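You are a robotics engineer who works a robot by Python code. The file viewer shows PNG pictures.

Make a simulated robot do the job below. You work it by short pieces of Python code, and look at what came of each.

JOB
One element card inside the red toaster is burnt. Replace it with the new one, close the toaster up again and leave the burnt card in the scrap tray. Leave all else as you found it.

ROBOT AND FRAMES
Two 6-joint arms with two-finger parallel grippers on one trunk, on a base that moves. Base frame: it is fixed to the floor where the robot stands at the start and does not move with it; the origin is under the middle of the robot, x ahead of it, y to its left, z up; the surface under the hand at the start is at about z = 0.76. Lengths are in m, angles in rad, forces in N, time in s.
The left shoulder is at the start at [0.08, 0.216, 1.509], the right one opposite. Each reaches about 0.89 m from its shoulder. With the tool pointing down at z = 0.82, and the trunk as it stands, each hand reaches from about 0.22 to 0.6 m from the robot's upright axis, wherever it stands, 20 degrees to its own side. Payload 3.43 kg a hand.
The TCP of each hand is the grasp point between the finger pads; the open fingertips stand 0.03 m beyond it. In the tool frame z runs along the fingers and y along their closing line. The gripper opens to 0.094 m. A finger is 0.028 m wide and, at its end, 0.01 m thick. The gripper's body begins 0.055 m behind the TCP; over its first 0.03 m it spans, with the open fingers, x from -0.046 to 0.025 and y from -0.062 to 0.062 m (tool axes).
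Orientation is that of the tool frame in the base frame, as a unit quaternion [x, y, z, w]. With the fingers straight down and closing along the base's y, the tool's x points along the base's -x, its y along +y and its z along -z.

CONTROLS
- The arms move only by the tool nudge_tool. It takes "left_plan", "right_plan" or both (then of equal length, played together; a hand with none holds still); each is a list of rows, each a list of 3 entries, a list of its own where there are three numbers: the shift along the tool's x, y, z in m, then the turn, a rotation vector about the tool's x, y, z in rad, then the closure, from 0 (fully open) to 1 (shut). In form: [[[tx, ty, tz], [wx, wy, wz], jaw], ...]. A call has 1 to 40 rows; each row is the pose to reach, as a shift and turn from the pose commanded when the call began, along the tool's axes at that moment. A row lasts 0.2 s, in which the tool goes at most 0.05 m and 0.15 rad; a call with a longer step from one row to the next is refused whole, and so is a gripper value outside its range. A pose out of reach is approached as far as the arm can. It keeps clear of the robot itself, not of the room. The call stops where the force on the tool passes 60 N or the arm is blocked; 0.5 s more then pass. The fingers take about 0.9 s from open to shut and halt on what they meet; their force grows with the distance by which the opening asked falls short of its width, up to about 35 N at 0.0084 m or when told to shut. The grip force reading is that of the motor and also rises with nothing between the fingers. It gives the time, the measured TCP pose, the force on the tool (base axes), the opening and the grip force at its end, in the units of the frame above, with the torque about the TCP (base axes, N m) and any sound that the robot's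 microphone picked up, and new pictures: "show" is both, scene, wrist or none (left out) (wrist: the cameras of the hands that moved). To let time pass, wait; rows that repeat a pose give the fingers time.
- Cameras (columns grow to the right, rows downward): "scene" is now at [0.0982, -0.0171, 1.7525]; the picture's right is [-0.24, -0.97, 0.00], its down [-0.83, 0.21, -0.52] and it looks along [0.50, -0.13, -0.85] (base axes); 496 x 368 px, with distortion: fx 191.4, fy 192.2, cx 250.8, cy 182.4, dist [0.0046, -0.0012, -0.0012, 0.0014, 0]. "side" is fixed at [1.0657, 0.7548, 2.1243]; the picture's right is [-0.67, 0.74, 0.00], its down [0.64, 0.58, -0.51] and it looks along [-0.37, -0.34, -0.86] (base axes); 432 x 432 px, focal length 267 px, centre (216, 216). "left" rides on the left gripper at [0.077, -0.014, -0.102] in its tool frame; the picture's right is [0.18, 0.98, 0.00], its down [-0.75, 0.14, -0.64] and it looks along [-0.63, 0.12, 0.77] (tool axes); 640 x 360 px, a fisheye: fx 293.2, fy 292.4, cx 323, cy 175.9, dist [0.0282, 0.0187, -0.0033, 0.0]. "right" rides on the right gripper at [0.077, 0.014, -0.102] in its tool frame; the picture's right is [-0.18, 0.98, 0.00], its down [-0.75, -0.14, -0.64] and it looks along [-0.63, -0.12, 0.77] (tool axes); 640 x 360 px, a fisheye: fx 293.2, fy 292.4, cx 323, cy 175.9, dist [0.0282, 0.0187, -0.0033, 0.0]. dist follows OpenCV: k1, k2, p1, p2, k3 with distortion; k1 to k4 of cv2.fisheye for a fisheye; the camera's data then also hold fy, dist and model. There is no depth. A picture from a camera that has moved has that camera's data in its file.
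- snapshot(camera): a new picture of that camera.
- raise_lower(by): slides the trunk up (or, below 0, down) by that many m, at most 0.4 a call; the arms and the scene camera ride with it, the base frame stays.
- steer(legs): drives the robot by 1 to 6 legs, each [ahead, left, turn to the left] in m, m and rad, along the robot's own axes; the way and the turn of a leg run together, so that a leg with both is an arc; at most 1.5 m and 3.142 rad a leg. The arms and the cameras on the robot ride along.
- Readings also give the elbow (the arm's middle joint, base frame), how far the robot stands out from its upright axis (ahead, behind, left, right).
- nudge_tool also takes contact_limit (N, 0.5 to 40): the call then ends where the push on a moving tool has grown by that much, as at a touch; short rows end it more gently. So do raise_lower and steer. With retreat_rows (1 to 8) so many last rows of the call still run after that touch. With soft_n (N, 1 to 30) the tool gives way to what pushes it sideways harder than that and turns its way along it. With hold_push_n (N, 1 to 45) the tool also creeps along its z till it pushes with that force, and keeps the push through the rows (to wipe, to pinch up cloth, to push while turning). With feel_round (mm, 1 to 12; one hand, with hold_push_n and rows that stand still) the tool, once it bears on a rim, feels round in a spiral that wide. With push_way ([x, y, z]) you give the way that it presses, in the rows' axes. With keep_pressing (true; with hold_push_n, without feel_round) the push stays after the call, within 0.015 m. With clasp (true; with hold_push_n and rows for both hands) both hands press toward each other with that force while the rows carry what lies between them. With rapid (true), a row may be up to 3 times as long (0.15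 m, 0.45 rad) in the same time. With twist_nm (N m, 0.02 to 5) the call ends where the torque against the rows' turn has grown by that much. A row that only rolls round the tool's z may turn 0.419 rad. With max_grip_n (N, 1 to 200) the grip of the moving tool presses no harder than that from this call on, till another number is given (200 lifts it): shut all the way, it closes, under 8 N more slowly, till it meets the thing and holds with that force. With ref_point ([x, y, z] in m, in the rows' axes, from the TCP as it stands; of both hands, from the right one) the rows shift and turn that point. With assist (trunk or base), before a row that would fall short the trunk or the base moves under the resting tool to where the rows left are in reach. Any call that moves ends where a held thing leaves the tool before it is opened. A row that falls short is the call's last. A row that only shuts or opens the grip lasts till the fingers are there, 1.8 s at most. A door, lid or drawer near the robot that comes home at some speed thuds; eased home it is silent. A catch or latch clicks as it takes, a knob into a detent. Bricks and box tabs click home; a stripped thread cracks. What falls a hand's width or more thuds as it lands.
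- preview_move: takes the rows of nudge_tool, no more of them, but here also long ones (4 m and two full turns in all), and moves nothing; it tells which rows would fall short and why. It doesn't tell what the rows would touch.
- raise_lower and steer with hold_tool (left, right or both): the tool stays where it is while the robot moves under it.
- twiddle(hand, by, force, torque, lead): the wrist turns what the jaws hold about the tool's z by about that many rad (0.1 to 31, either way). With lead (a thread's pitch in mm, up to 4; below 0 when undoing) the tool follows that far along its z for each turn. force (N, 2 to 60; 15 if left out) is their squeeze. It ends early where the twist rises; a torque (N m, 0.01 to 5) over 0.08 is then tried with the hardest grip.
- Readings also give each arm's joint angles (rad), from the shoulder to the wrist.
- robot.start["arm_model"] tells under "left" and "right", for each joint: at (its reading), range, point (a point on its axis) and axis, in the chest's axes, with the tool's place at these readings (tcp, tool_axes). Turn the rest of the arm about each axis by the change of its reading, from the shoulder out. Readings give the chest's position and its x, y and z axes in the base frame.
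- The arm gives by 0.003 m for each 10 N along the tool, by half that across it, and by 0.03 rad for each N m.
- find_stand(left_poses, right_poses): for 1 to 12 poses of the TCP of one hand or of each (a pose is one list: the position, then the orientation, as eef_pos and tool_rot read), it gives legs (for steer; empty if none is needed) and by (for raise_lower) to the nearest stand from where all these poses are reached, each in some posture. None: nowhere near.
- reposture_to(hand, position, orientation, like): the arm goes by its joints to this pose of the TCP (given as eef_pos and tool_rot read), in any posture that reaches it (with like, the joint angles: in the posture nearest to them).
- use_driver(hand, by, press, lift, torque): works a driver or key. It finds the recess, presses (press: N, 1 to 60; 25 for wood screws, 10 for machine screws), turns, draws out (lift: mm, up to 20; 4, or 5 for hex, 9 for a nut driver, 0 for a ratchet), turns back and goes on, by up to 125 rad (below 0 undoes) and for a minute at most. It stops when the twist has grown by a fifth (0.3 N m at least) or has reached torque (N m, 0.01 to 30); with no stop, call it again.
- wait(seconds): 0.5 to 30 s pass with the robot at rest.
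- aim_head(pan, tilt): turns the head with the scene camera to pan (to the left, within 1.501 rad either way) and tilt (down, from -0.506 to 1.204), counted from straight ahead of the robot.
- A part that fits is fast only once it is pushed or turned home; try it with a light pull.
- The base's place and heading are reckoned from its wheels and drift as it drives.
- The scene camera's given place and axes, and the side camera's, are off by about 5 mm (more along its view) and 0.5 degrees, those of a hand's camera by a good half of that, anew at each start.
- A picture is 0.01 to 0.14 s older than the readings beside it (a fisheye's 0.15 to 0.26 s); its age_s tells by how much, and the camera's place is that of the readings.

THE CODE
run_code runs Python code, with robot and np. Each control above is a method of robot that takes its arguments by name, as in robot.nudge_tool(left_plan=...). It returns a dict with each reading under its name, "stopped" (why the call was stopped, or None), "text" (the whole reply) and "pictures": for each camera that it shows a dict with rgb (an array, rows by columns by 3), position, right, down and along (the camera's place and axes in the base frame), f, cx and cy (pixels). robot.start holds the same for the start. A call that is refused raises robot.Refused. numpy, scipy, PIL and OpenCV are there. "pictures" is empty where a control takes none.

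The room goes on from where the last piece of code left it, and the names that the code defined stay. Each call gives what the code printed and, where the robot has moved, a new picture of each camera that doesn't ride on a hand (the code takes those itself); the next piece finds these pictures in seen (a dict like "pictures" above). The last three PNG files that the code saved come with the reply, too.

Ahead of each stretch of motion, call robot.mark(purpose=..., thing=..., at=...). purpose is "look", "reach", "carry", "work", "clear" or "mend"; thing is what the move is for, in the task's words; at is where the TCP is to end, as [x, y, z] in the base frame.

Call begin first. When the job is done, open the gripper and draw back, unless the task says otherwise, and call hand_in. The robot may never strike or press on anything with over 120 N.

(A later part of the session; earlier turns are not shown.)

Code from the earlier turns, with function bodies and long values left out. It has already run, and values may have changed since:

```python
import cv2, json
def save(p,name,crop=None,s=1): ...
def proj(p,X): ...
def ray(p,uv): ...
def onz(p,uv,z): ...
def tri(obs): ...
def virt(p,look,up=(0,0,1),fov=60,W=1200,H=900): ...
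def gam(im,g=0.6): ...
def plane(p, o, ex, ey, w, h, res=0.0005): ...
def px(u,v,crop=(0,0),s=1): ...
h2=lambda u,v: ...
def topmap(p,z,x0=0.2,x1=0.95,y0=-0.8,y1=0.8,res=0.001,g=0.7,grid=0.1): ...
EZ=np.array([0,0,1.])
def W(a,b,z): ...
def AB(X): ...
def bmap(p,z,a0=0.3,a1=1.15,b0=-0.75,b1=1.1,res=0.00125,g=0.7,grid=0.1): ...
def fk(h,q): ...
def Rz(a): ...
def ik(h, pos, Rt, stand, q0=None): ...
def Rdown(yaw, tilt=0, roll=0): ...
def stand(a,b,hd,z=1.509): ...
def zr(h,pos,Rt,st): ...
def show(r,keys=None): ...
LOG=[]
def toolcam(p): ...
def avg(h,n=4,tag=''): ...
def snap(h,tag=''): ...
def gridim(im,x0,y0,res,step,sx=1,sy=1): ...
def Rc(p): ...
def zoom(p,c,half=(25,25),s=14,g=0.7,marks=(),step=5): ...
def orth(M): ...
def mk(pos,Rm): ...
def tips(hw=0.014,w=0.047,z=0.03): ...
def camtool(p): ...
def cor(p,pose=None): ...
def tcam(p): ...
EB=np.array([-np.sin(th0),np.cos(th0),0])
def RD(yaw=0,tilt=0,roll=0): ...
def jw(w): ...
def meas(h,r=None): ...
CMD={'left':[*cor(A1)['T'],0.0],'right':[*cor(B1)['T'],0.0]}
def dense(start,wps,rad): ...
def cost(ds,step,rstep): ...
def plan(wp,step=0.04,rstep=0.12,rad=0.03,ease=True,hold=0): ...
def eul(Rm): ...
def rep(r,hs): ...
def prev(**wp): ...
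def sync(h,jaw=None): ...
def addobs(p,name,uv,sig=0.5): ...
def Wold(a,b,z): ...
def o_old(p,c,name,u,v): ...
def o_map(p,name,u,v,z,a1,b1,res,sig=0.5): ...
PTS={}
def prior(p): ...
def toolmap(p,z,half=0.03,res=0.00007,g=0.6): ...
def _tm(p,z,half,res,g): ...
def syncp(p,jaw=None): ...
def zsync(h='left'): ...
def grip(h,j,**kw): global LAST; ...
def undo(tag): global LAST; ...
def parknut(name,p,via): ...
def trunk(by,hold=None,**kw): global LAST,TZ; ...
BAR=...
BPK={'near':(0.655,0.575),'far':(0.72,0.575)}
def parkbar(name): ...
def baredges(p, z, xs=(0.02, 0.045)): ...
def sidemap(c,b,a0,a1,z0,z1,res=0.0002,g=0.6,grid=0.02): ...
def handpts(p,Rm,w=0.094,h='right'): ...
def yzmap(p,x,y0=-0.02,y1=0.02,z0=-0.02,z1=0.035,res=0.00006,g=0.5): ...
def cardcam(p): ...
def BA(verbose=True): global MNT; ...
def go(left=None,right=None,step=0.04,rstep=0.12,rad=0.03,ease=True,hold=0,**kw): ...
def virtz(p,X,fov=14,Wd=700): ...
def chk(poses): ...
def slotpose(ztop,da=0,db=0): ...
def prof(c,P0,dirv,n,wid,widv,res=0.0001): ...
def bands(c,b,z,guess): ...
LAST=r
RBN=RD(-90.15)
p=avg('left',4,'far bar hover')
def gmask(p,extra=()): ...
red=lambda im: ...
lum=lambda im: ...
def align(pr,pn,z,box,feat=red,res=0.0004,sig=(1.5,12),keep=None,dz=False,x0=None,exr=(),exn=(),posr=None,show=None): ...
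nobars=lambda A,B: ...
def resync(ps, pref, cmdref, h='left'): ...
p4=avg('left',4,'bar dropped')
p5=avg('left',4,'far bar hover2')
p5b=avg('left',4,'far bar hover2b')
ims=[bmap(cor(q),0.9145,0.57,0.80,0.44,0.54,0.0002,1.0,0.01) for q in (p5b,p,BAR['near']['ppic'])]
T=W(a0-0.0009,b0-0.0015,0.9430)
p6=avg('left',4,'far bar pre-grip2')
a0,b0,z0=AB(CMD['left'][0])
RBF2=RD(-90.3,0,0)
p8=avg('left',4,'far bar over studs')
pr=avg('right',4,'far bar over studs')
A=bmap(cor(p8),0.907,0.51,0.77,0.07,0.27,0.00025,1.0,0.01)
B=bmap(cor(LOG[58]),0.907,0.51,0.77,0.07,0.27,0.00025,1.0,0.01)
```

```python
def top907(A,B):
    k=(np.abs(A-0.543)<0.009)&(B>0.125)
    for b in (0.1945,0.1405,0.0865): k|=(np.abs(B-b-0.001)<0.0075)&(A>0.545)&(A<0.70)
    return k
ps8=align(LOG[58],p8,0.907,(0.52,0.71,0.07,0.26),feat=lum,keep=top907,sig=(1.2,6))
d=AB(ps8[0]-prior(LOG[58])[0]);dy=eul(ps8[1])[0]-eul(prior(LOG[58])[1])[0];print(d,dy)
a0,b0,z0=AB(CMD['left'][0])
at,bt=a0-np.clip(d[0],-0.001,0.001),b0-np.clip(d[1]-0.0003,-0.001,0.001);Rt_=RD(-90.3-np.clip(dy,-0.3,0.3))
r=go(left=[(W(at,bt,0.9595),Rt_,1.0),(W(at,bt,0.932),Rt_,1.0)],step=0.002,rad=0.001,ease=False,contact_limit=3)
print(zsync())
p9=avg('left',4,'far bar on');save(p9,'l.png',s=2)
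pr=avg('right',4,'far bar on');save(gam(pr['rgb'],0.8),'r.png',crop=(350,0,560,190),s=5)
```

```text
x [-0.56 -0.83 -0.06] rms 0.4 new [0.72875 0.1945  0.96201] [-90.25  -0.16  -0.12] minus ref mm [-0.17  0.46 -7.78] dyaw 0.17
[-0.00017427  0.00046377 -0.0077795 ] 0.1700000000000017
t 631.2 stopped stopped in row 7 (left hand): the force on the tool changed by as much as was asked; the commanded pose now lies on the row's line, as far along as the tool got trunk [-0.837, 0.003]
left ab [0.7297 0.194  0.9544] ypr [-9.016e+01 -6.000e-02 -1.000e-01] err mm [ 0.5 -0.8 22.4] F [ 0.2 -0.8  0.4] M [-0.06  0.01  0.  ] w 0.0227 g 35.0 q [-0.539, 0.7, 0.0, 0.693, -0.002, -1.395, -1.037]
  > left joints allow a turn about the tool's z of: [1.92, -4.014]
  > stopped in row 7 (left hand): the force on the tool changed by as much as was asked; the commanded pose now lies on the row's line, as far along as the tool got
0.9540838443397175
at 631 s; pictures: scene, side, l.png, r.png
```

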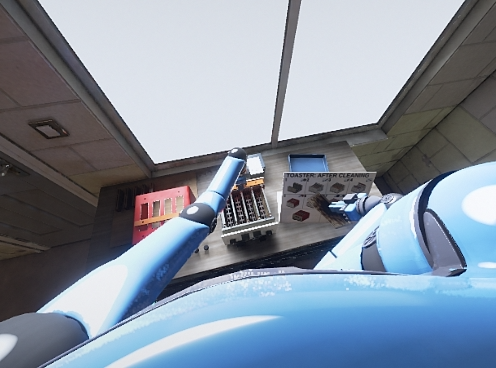

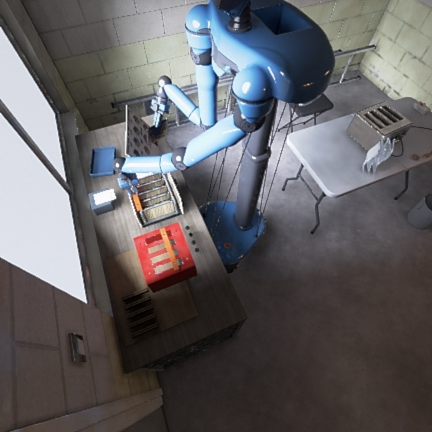

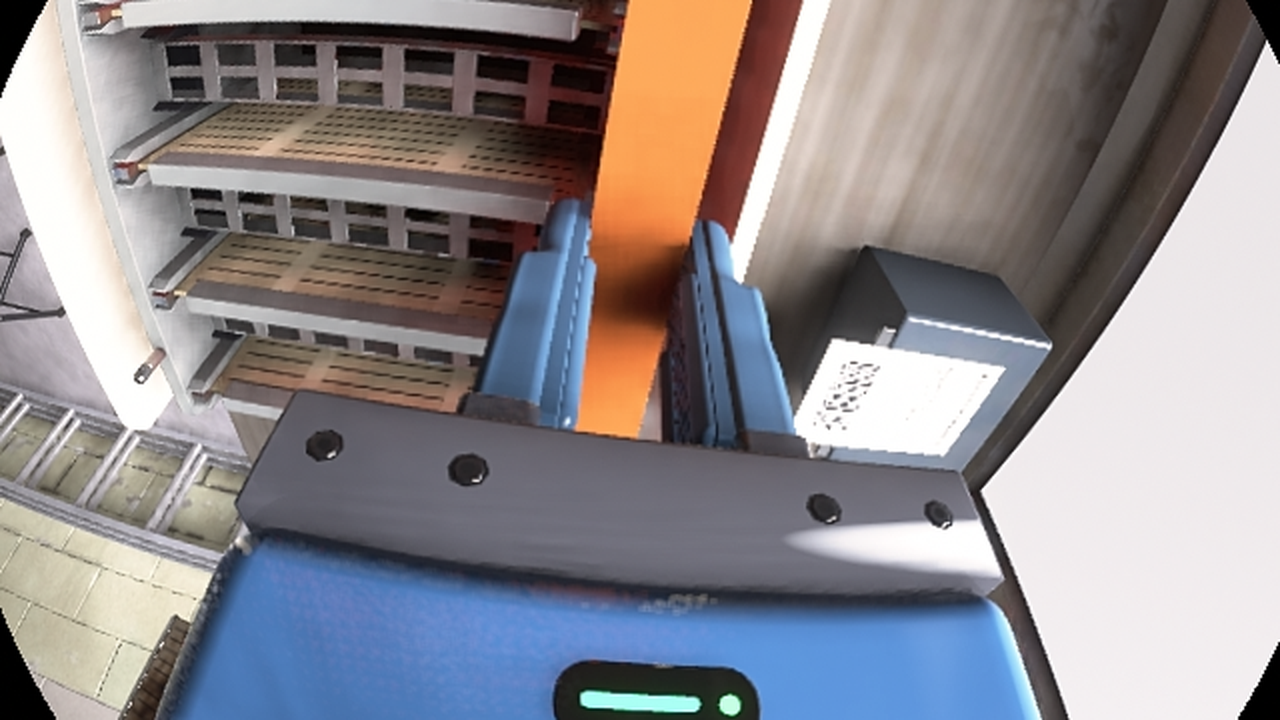

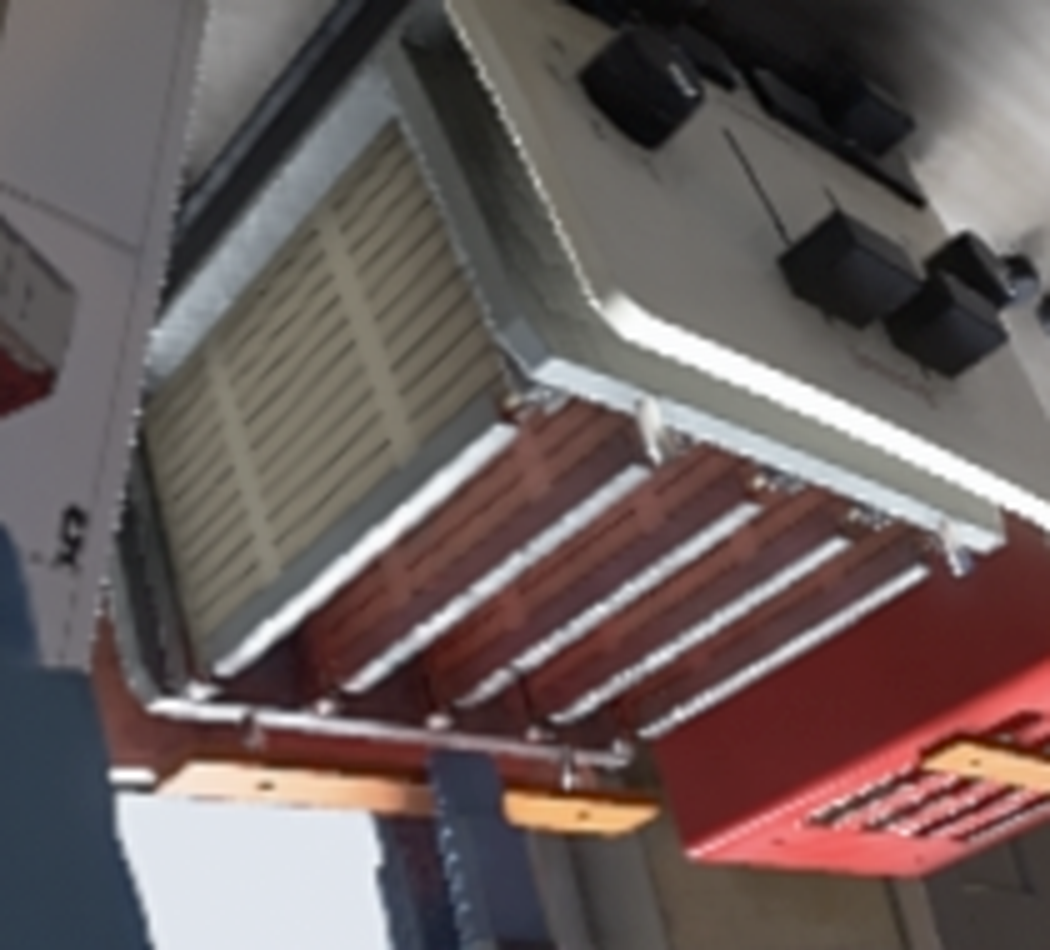

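```python
for ref in (58,56,55,54,53):
    print(ref,end=' ');align(LOG[ref],p9,0.907,(0.52,0.71,0.07,0.26),feat=lum,keep=top907,sig=(1.2,6))
print(baredges(p9,0.0215,xs=(0.02,0.045,0.06)));print(baredges(LOG[58],0.0247,xs=(0.02,0.045,0.06)));print(baredges(LOG[56],0.0247,xs=(0.02,0.045,0.06)))
print([(i,LOG[i]['h']) for i in (57,59)])
save(np.vstack([zoom(pr,(430,154),(60,16),13,0.8),zoom(LOG[59],(430,154),(60,16),13,0.8)]),'r.png')
```

```text
58 x [-0.46  0.06 -0.06] rms 0.46 new [0.72907 0.1944  0.95408] [-9.021e+01 -1.100e-01 -7.000e-02] minus ref mm [  0.14   0.37 -15.71] dyaw 0.21
56 x [-0.14 -1.03 -0.2 ] rms 0.47 new [0.72939 0.19331 0.95408] [-9.029e+01 -1.100e-01 -7.000e-02] minus ref mm [ 0.24  0.62 14.34] dyaw 0.09
55 x [ 0.   -1.14 -0.15] rms 0.46 new [0.72953 0.1932  0.95408] [-9.026e+01 -1.100e-01 -7.000e-02] minus ref mm [ 0.38  0.52 13.93] dyaw 0.13
54 x [ 0.79 -0.12 -0.17] rms 0.28 new [0.73032 0.19422 0.95408] [-9.027e+01 -1.100e-01 -7.000e-02] minus ref mm [0.37 0.54 1.09] dyaw 0.12
53 x [-1.49 -0.06 -0.03] rms 0.56 new [0.72804 0.19428 0.95408] [-9.019e+01 -1.100e-01 -7.000e-02] minus ref mm [  2.12  -1.3  -25.68] dyaw -0.3
[[ 0.02    -0.012    0.01225]
 [ 0.045   -0.012    0.0122 ]
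 [ 0.06    -0.012    0.01225]]
[[ 0.02    -0.01205  0.0121 ]
 [ 0.045   -0.01205  0.01215]
 [ 0.06    -0.01205  0.0121 ]]
[[ 0.02    -0.0121   0.0122 ]
 [ 0.045   -0.01205  0.01215]
 [ 0.06    -0.0121   0.01215]]
[(57, 'right'), (59, 'right')]
at 631 s; pictures: r.png
```

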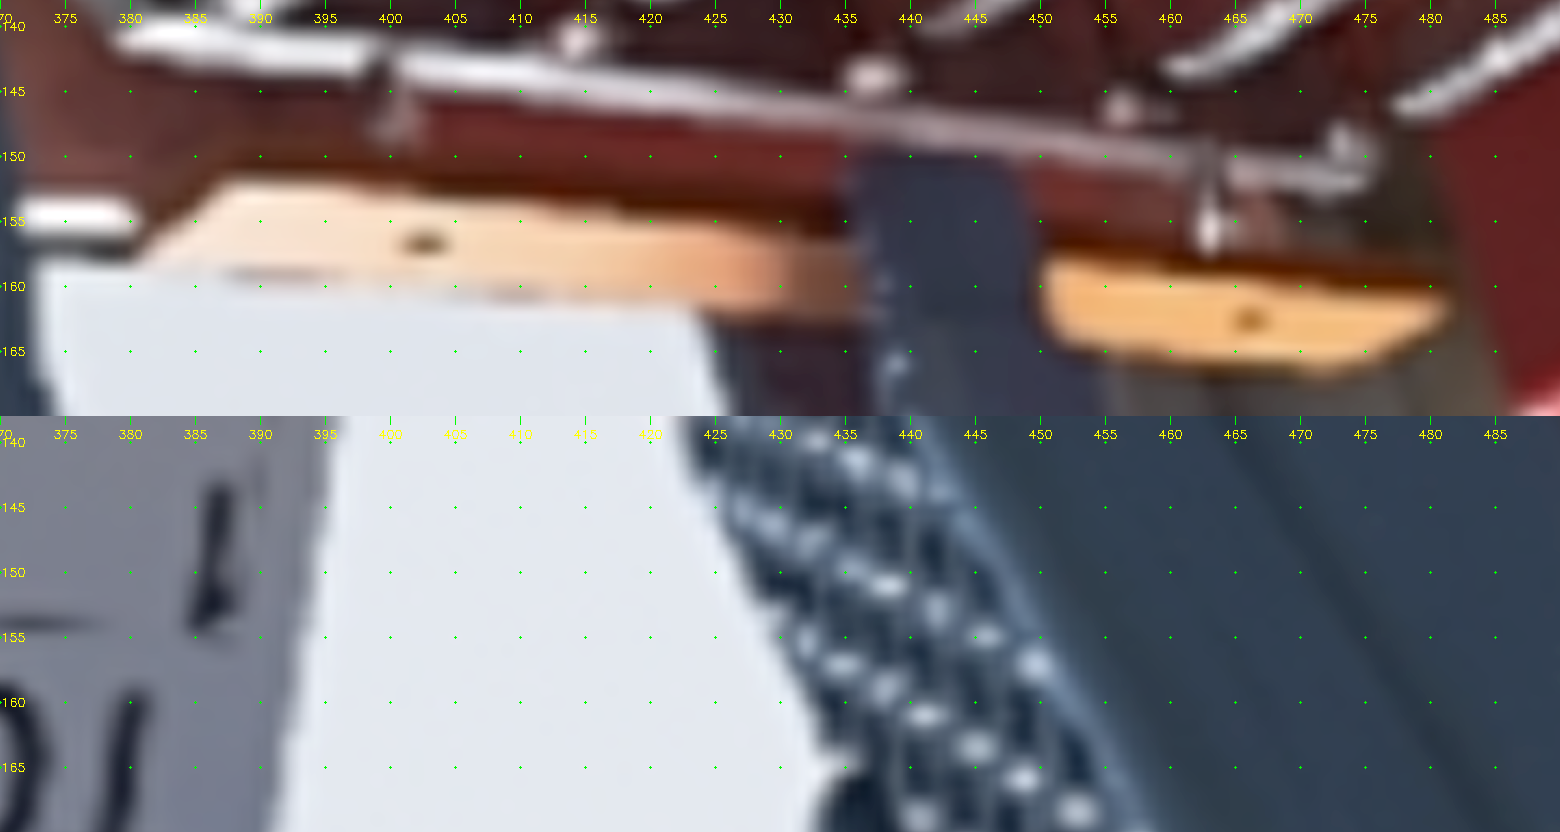

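```python
prs=[q for q in LOG if q['h']=='right' and q['tag'] in('far bar over studs','far bar on')][-2:]
pr=avg('right',8,'far bar on')
def frontmap(c,a,b0,b1,z0,z1,res=0.00015,g=0.8,grid=0.005):
    im=gam(plane(c,W(a,b1,z1),-EB,-EZ,b1-b0,z1-z0,res),g).copy()
    for y in np.arange(np.ceil(b0/grid-1e-6)*grid,b1,grid):
        cc=int(round((b1-y)/res));im[::6,min(cc,im.shape[1]-1)]=(0,255,0)
        if round(y/grid)%2==0: cv2.putText(im,'%.3f'%y,(cc-20,12),0,0.4,(255,255,0),1)
    for z in np.arange(np.ceil(z0/grid-1e-6)*grid,z1,grid):
        rr=int(round((z1-z)/res));im[min(rr,im.shape[0]-1),::6]=(0,255,0);cv2.putText(im,'%.3f'%z,(2,rr-2),0,0.4,(255,255,0),1)
    return im
rows=[]
for q in (prs[0],pr):
    c=cor(q);rows.append(np.hstack([frontmap(c,0.7283,0.245,0.305,0.895,0.955,0.0001),frontmap(c,0.7283,0.085,0.145,0.895,0.955,0.0001)]))
save(np.vstack(rows),'r.png')
```

```text
at 631 s; pictures: r.png
```

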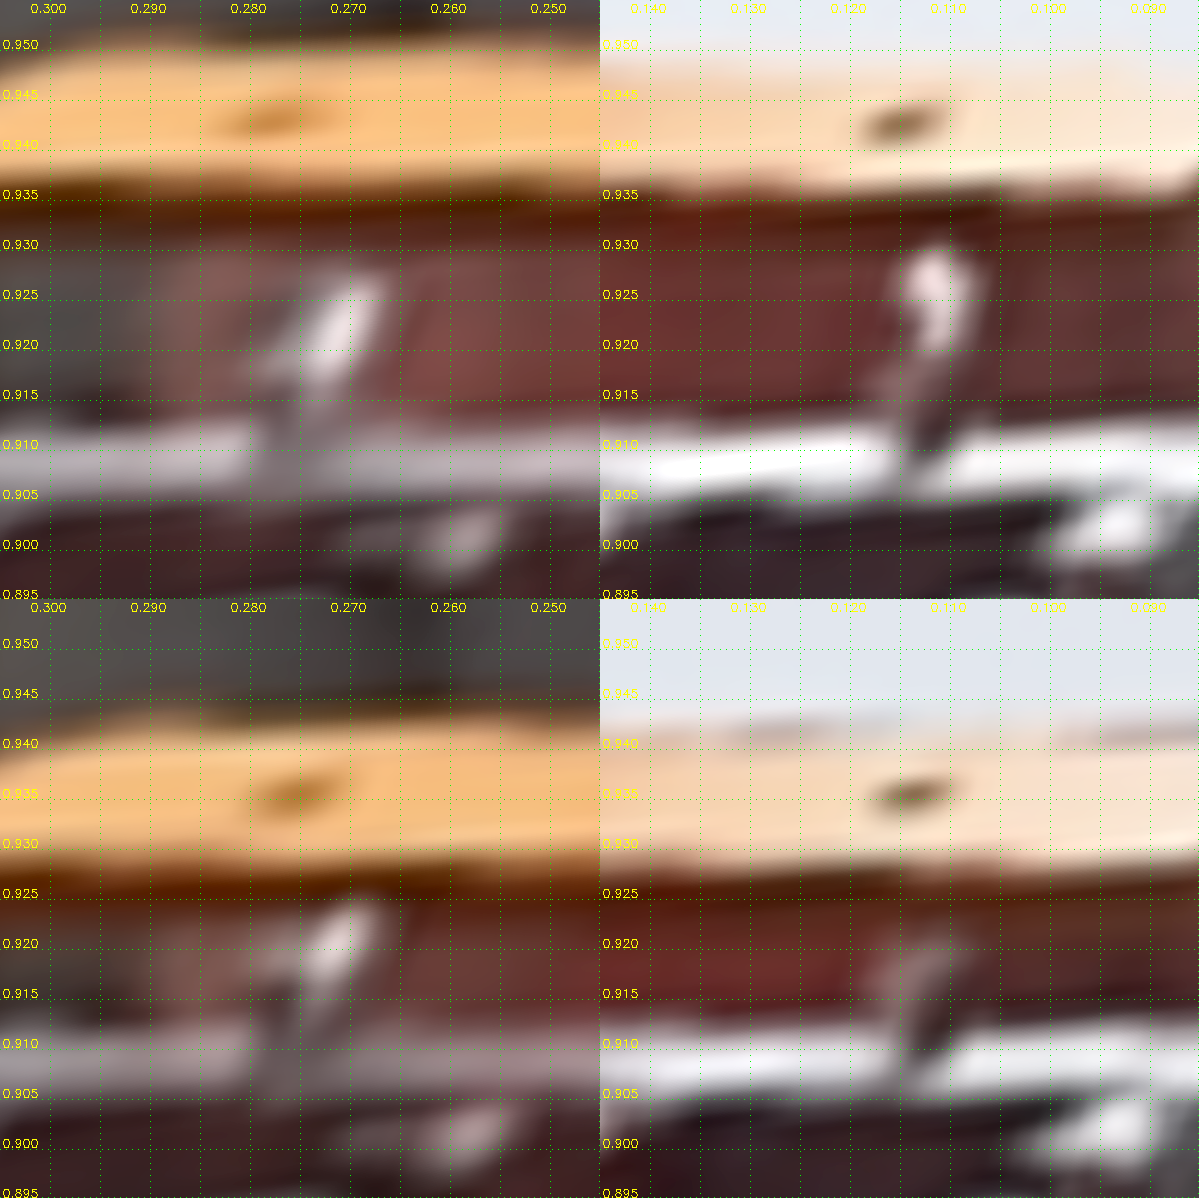

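```python
a0,b0,z0=AB(CMD['left'][0]);y0=eul(CMD['left'][1])[0];print(a0,b0,z0,y0)
at,bt=a0-0.0002,b0-0.0009;Rt_=RD(y0-0.1)
r=go(left=[(W(at,bt,z0+0.0003),Rt_,1.0),(W(at,bt,0.932),Rt_,1.0)],step=0.0015,rad=0.0003,ease=False,contact_limit=5)
print(zsync())
p9=avg('left',4,'far bar on2');save(p9,'l.png',s=2)
pr=avg('right',4,'far bar on2');save(gam(pr['rgb'],0.8),'r.png',crop=(350,0,560,190),s=5)
align(LOG[56],p9,0.907,(0.52,0.71,0.07,0.26),feat=lum,keep=top907,sig=(1.2,6));print(baredges(p9,0.0215,xs=(0.02,0.045,0.06)))
```

```text
0.7291742675598464 0.19483622928329028 0.9540838443397175 -90.47
t 634.5 stopped stopped in row 14 (left hand): the force on the tool changed by as much as was asked; the commanded pose now lies on the row's line, as far along as the tool got trunk [-0.838, 0.002]
left ab [0.7286 0.1929 0.9393] ypr [-90.73  -0.22  -0.13] err mm [-0.3 -1.   7.3] F [-0.1 -0.5  1.2] M [0.01 0.04 0.04] w 0.0227 g 34.9 q [-0.541, 0.737, 0.0, 0.571, 0.0, -1.312, -1.042]
  > left joints allow a turn about the tool's z of: [1.92, -4.014]
  > stopped in row 14 (left hand): the force on the tool changed by as much as was asked; the commanded pose now lies on the row's line, as far along as the tool got
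0.9393335024401603
x [-0.78  0.28  0.39] rms 0.3 new [0.72805 0.19321 0.93933] [-90.45  -0.18  -0.17] minus ref mm [-1.1   0.52 -0.41] dyaw -0.07
[[ 0.02    -0.01205  0.01225]
 [ 0.045   -0.01205  0.01225]
 [ 0.06    -0.012    0.0123 ]]
at 634 s; pictures: scene, side, l.png, r.png
```

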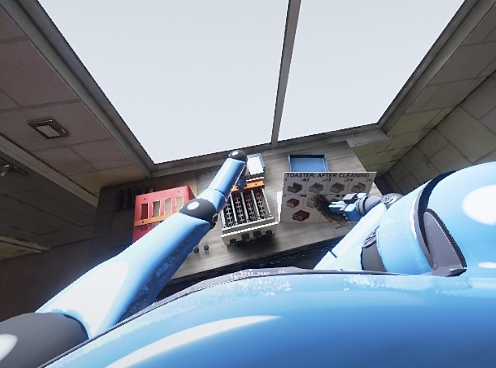

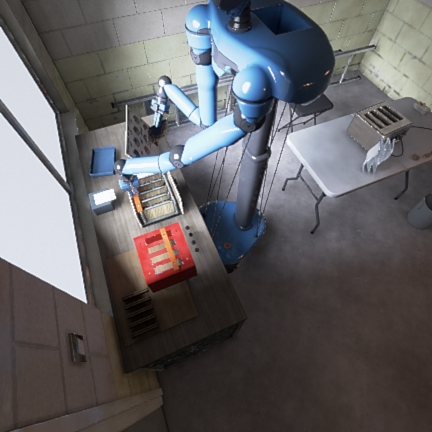

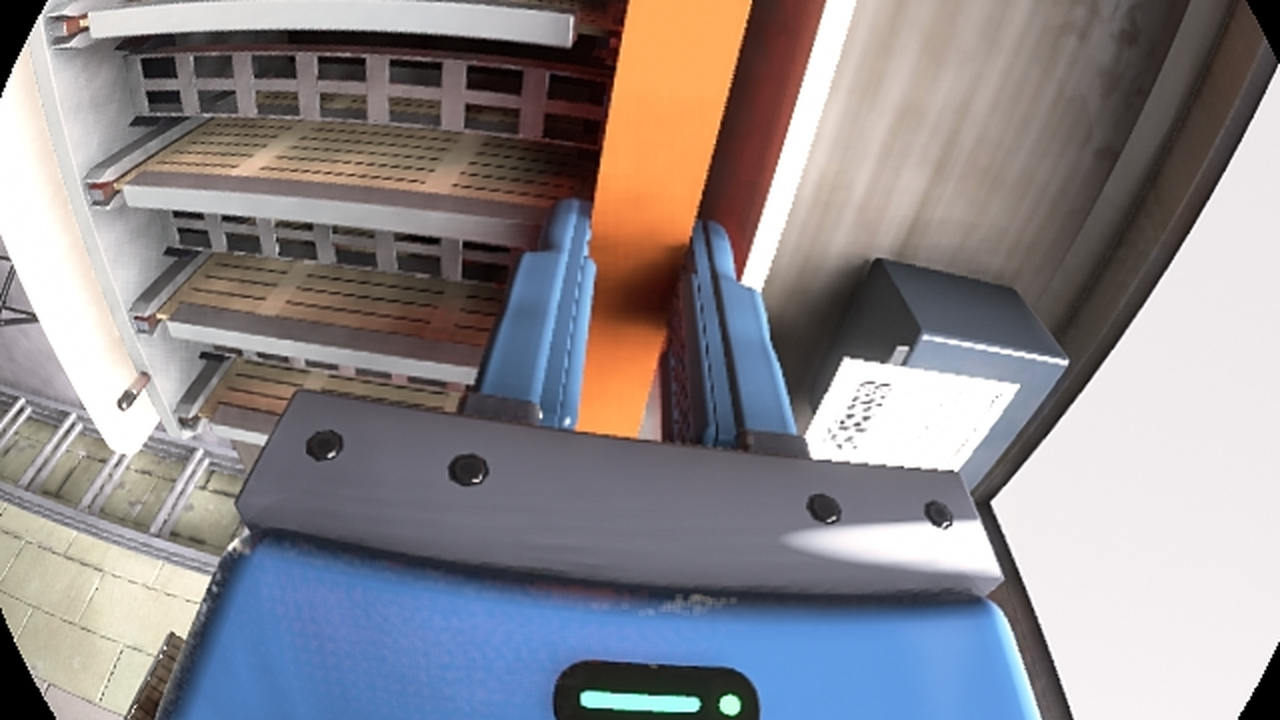

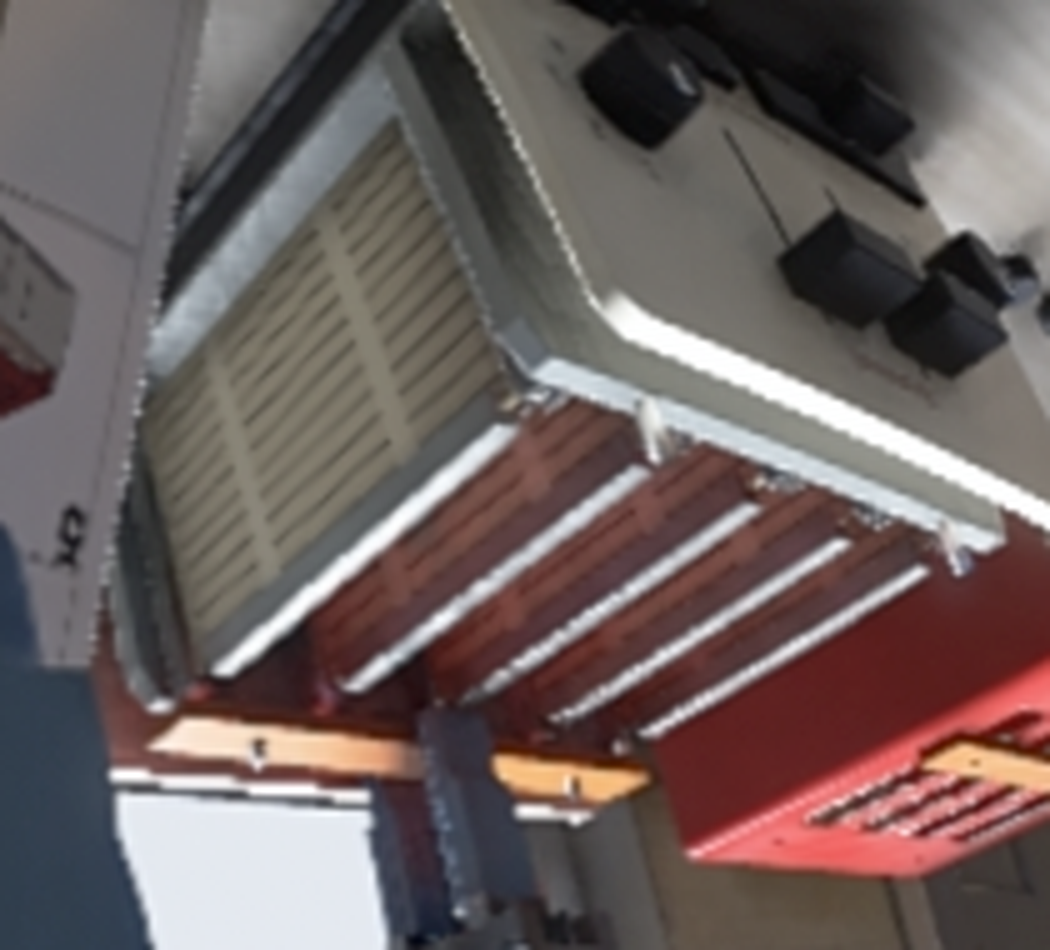

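```python
a0,b0,z0=AB(CMD['left'][0]);R0=CMD['left'][1]
robot.mark(purpose='clear',thing='far clamp bar on its studs',at=W(a0,b0,0.985).tolist())
grip('left',jw(0.027))
p10=avg('left',4,'far bar let go');save(p10,'l.png',s=2)
pr=avg('right',6,'far bar let go')
print(baredges(p10,0.0245,xs=(0.02,0.045,0.06)));print(baredges(LOG[55],0.0247,xs=(0.02,0.045,0.06)))
c=cor(pr);save(np.hstack([frontmap(c,0.7283,0.245,0.305,0.895,0.955,0.0001),frontmap(c,0.7283,0.085,0.145,0.895,0.955,0.0001)]),'r.png')
save(LOG[55],'s.png',s=2)
```

```text
t 635.5 stopped None trunk [-0.838, 0.002]
left ab [0.7282 0.1933 0.9392] ypr [-90.74  -0.24  -0.39] err mm [-0.7 -0.7 -0.1] F [-2.6  0.6  2.7] M [ 0.02  0.1  -0.03] w 0.027 g 1.2 q [-0.541, 0.737, 0.0, 0.572, 0.0, -1.316, -1.042]
  > left joints allow a turn about the tool's z of: [1.92, -4.014]
[[ 0.02    -0.0115   0.0128 ]
 [ 0.045   -0.0115   0.01265]
 [ 0.06    -0.0115   0.0127 ]]
[[ 0.02    -0.01265  0.01155]
 [ 0.045   -0.0127   0.01155]
 [ 0.06    -0.0127   0.01145]]
at 635 s; pictures: scene, side, l.png, r.png, s.png
```

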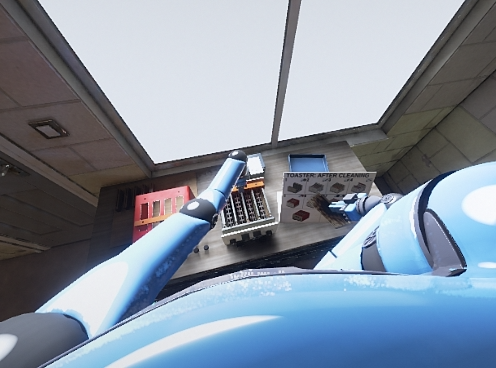

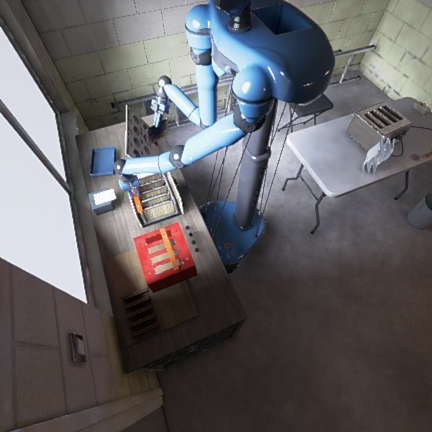

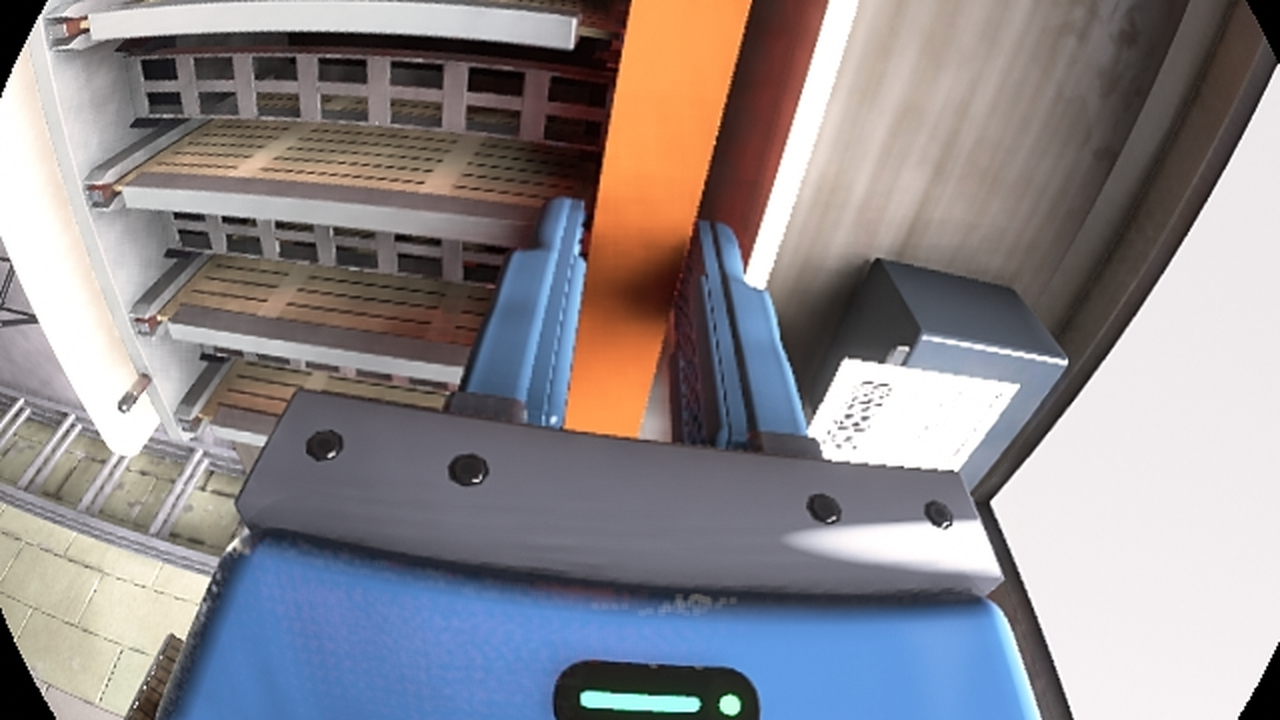

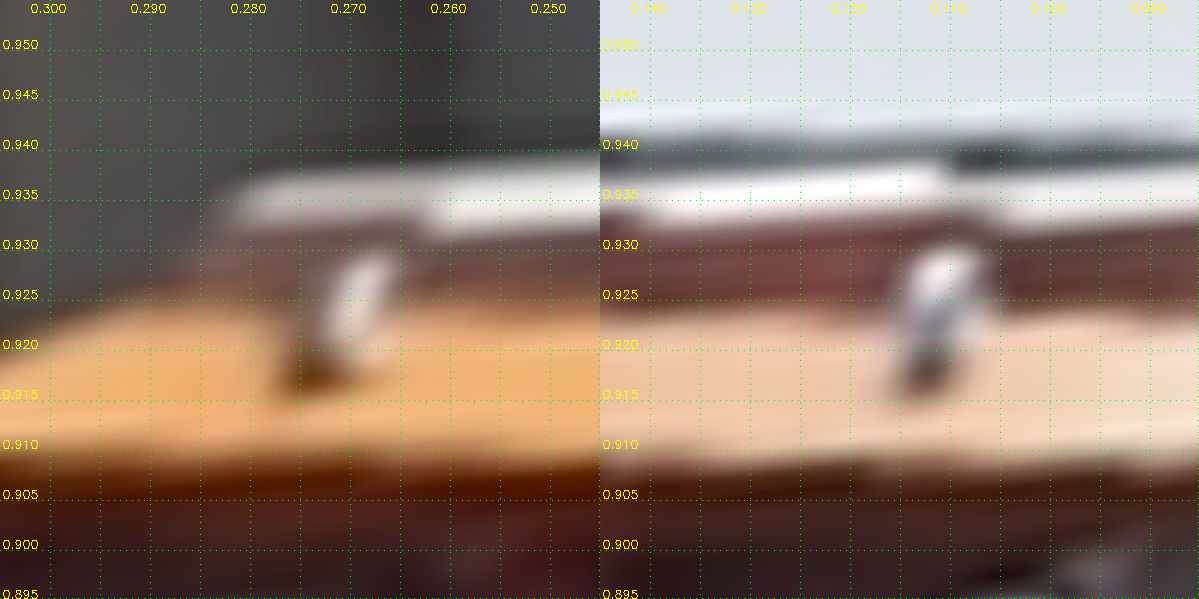

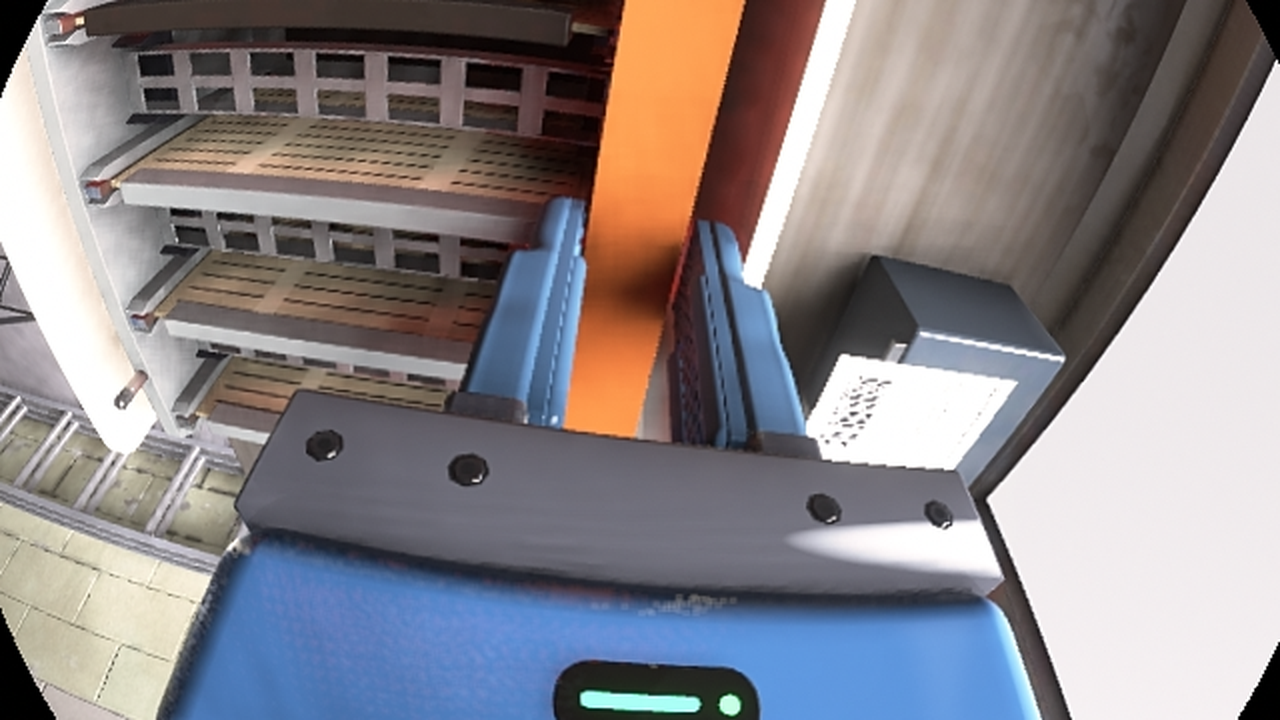

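```python
a0,b0,z0=AB(CMD['left'][0]);R0=CMD['left'][1]
robot.mark(purpose='reach',thing='near clamp bar on the parked cover',at=W(*BPK['near'],0.945).tolist())
go(left=[(W(a0,b0,0.985),R0,jw(0.027)),(W(0.69,0.38,0.99),RBN,jw(0.034)),(W(*BPK['near'],0.985),RBN,jw(0.034)),(W(*BPK['near'],0.96),RBN,jw(0.034))],step=0.04,rad=0.02,hold=1)
p=avg('left',4,'near bar hover2');save(p,'l.png',s=2)
nob2=lambda A,B:(np.abs(A-0.654)>0.018)
ps=align(BAR['near']['ppic'],p,0.9145,(0.575,0.79,0.45,0.68),keep=nob2,dz=True,show='s.png')
print(baredges(p,prior(p)[0][2]-0.9225),baredges(BAR['near']['ppic'],0.0251))
pr=avg('right',6,'far bar seated');save(gam(pr['rgb'],0.8),'r.png',crop=(350,0,560,190),s=5)
```

```text
t 638.4 stopped None trunk [-0.838, 0.002]
left ab [0.6551 0.5759 0.9594] ypr [-90.32  -0.12  -0.19] err mm [ 0.1  0.9 -0.6] F [-0.2 -0.4 -0.3] M [-0.03  0.01 -0.01] w 0.0338 g 0.0 q [0.213, 0.183, 0.0, 1.531, -0.002, -1.717, -1.789]
  > left joints allow a turn about the tool's z of: [1.222, -4.712]
x [-1.53 -0.97 -0.05  1.91] rms 0.15 new [0.65341 0.57479 0.96137] [-90.24  -0.14  -0.22] minus ref mm [-0.98  0.52 13.8 ] dyaw -0.24
[[ 0.02    -0.0163   0.01275]
 [ 0.045   -0.0112   0.0125 ]] [[ 0.02    -0.017    0.01205]
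 [ 0.045   -0.012    0.0121 ]]
at 638 s; pictures: scene, side, l.png, s.png, r.png
```

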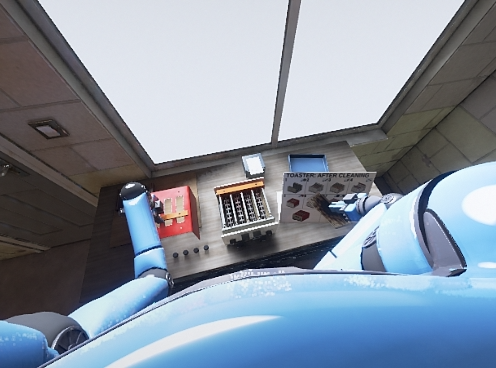

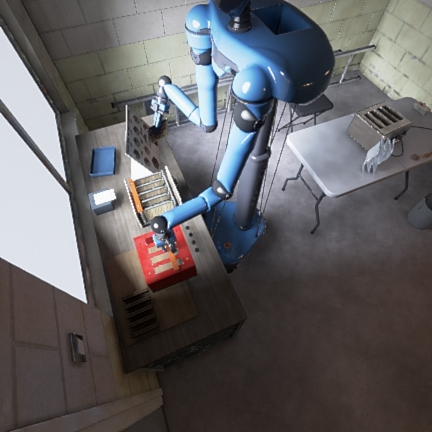

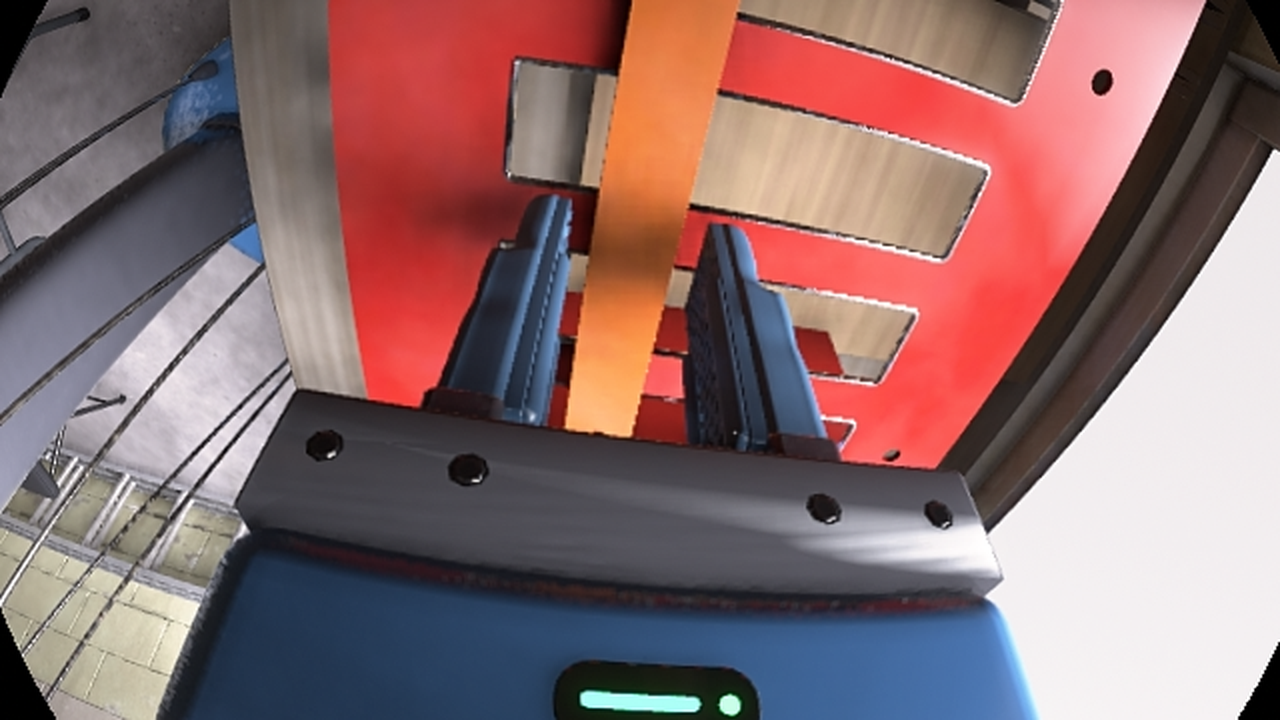

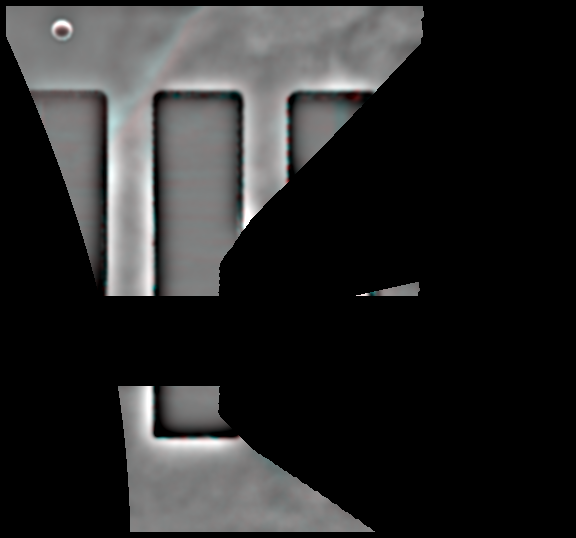

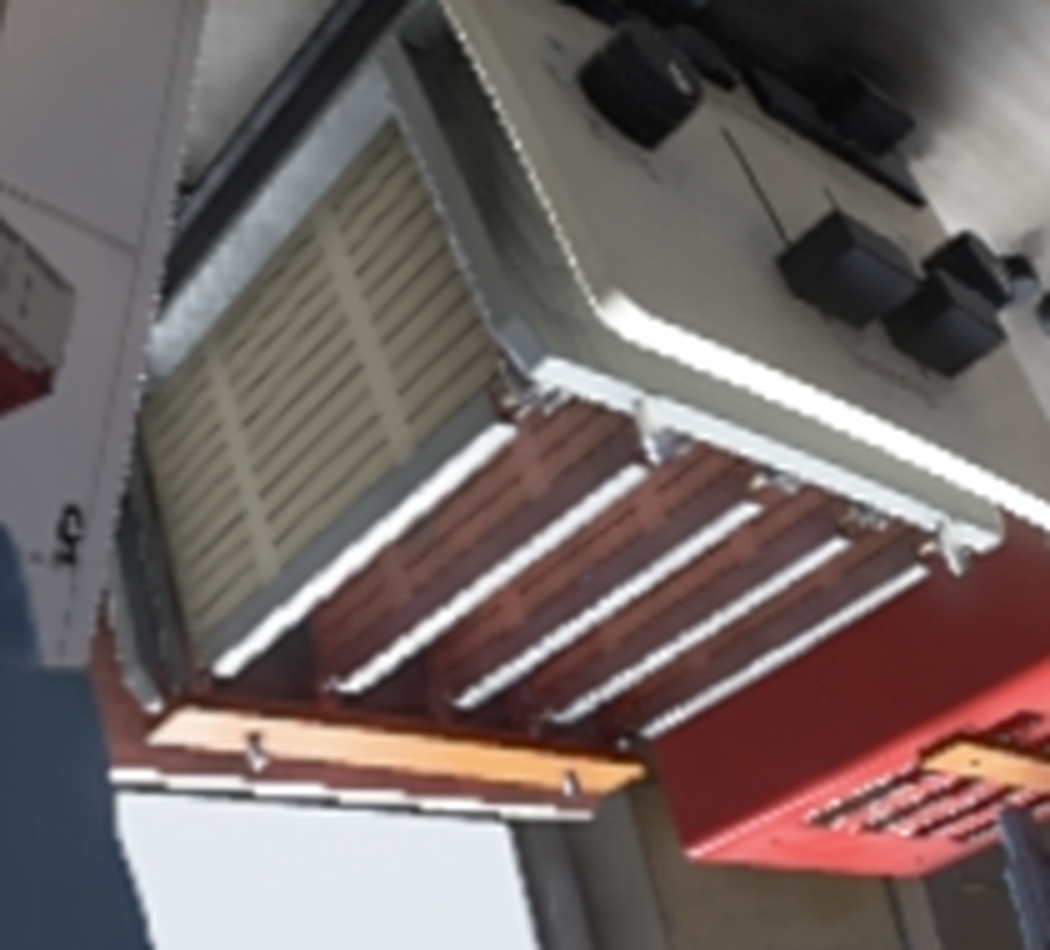

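```python
a0,b0,z0=AB(CMD['left'][0])
at,bt=a0+0.0008,b0-0.0005;Rt_=RD(-89.95)
r=go(left=[(W(at,bt,0.955),Rt_,jw(0.034)),(W(at,bt,0.9415),Rt_,jw(0.034))],step=0.002,rad=0.001,ease=False,contact_limit=2)
if r['stopped']: print(zsync())
p1=avg('left',3,'near bar pre-grip2')
grip('left',1.0)
p2=avg('left',4,'near bar regripped');save(p2,'l.png',s=2)
ps=align(BAR['near']['ppic'],p2,0.9145,(0.575,0.79,0.45,0.68),keep=nob2,dz=True)
print(baredges(p2,0.022,xs=(0.02,0.045,0.06)));print(baredges(LOG[47],0.0246,xs=(0.02,0.045,0.06)));print(baredges(LOG[49],0.0246,xs=(0.02,0.045,0.06)))
```

```text
t 640.8 stopped stopped in row 9 (left hand): the force on the tool changed by as much as was asked; the commanded pose now lies on the row's line, as far along as the tool got trunk [-0.837, 0.003]
left ab [0.6558 0.5748 0.9475] ypr [-90.32  -0.12  -0.19] err mm [0.  0.3 6. ] F [-0.6  0.8  0.7] M [ 0.02 -0.   -0.03] w 0.0338 g 0.1 q [0.211, 0.185, 0.0, 1.489, -0.003, -1.677, -1.787]
  > left joints allow a turn about the tool's z of: [1.222, -4.712]
  > stopped in row 9 (left hand): the force on the tool changed by as much as was asked; the commanded pose now lies on the row's line, as far along as the tool got
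0.9475343732685997
t 641.3 stopped None trunk [-0.837, 0.003]
left ab [0.6563 0.5747 0.9474] ypr [-90.32  -0.12  -0.19] err mm [ 0.5  0.2 -0.1] F [1.9 0.7 0.1] M [-0.08 -0.02  0.02] w 0.023 g 35.0 q [0.211, 0.187, 0.0, 1.489, -0.003, -1.676, -1.787]
  > left joints allow a turn about the tool's z of: [1.222, -4.712]
x [-0.72 -0.78  0.05  0.37] rms 0.11 new [0.65553 0.57434 0.94786] [-90.24  -0.16  -0.17] minus ref mm [1.15 0.08 0.29] dyaw -0.24
[[ 0.02    -0.01155  0.01165]
 [ 0.045   -0.01175  0.0117 ]
 [ 0.06    -0.01185  0.0117 ]]
[[ 0.02    -0.01195  0.01235]
 [ 0.045   -0.01185  0.0124 ]
 [ 0.06    -0.01185  0.01245]]
[[ 0.02    -0.01205  0.01225]
 [ 0.045   -0.01195  0.0123 ]
 [ 0.06    -0.01195  0.01235]]
at 641 s; pictures: scene, side, l.png
```

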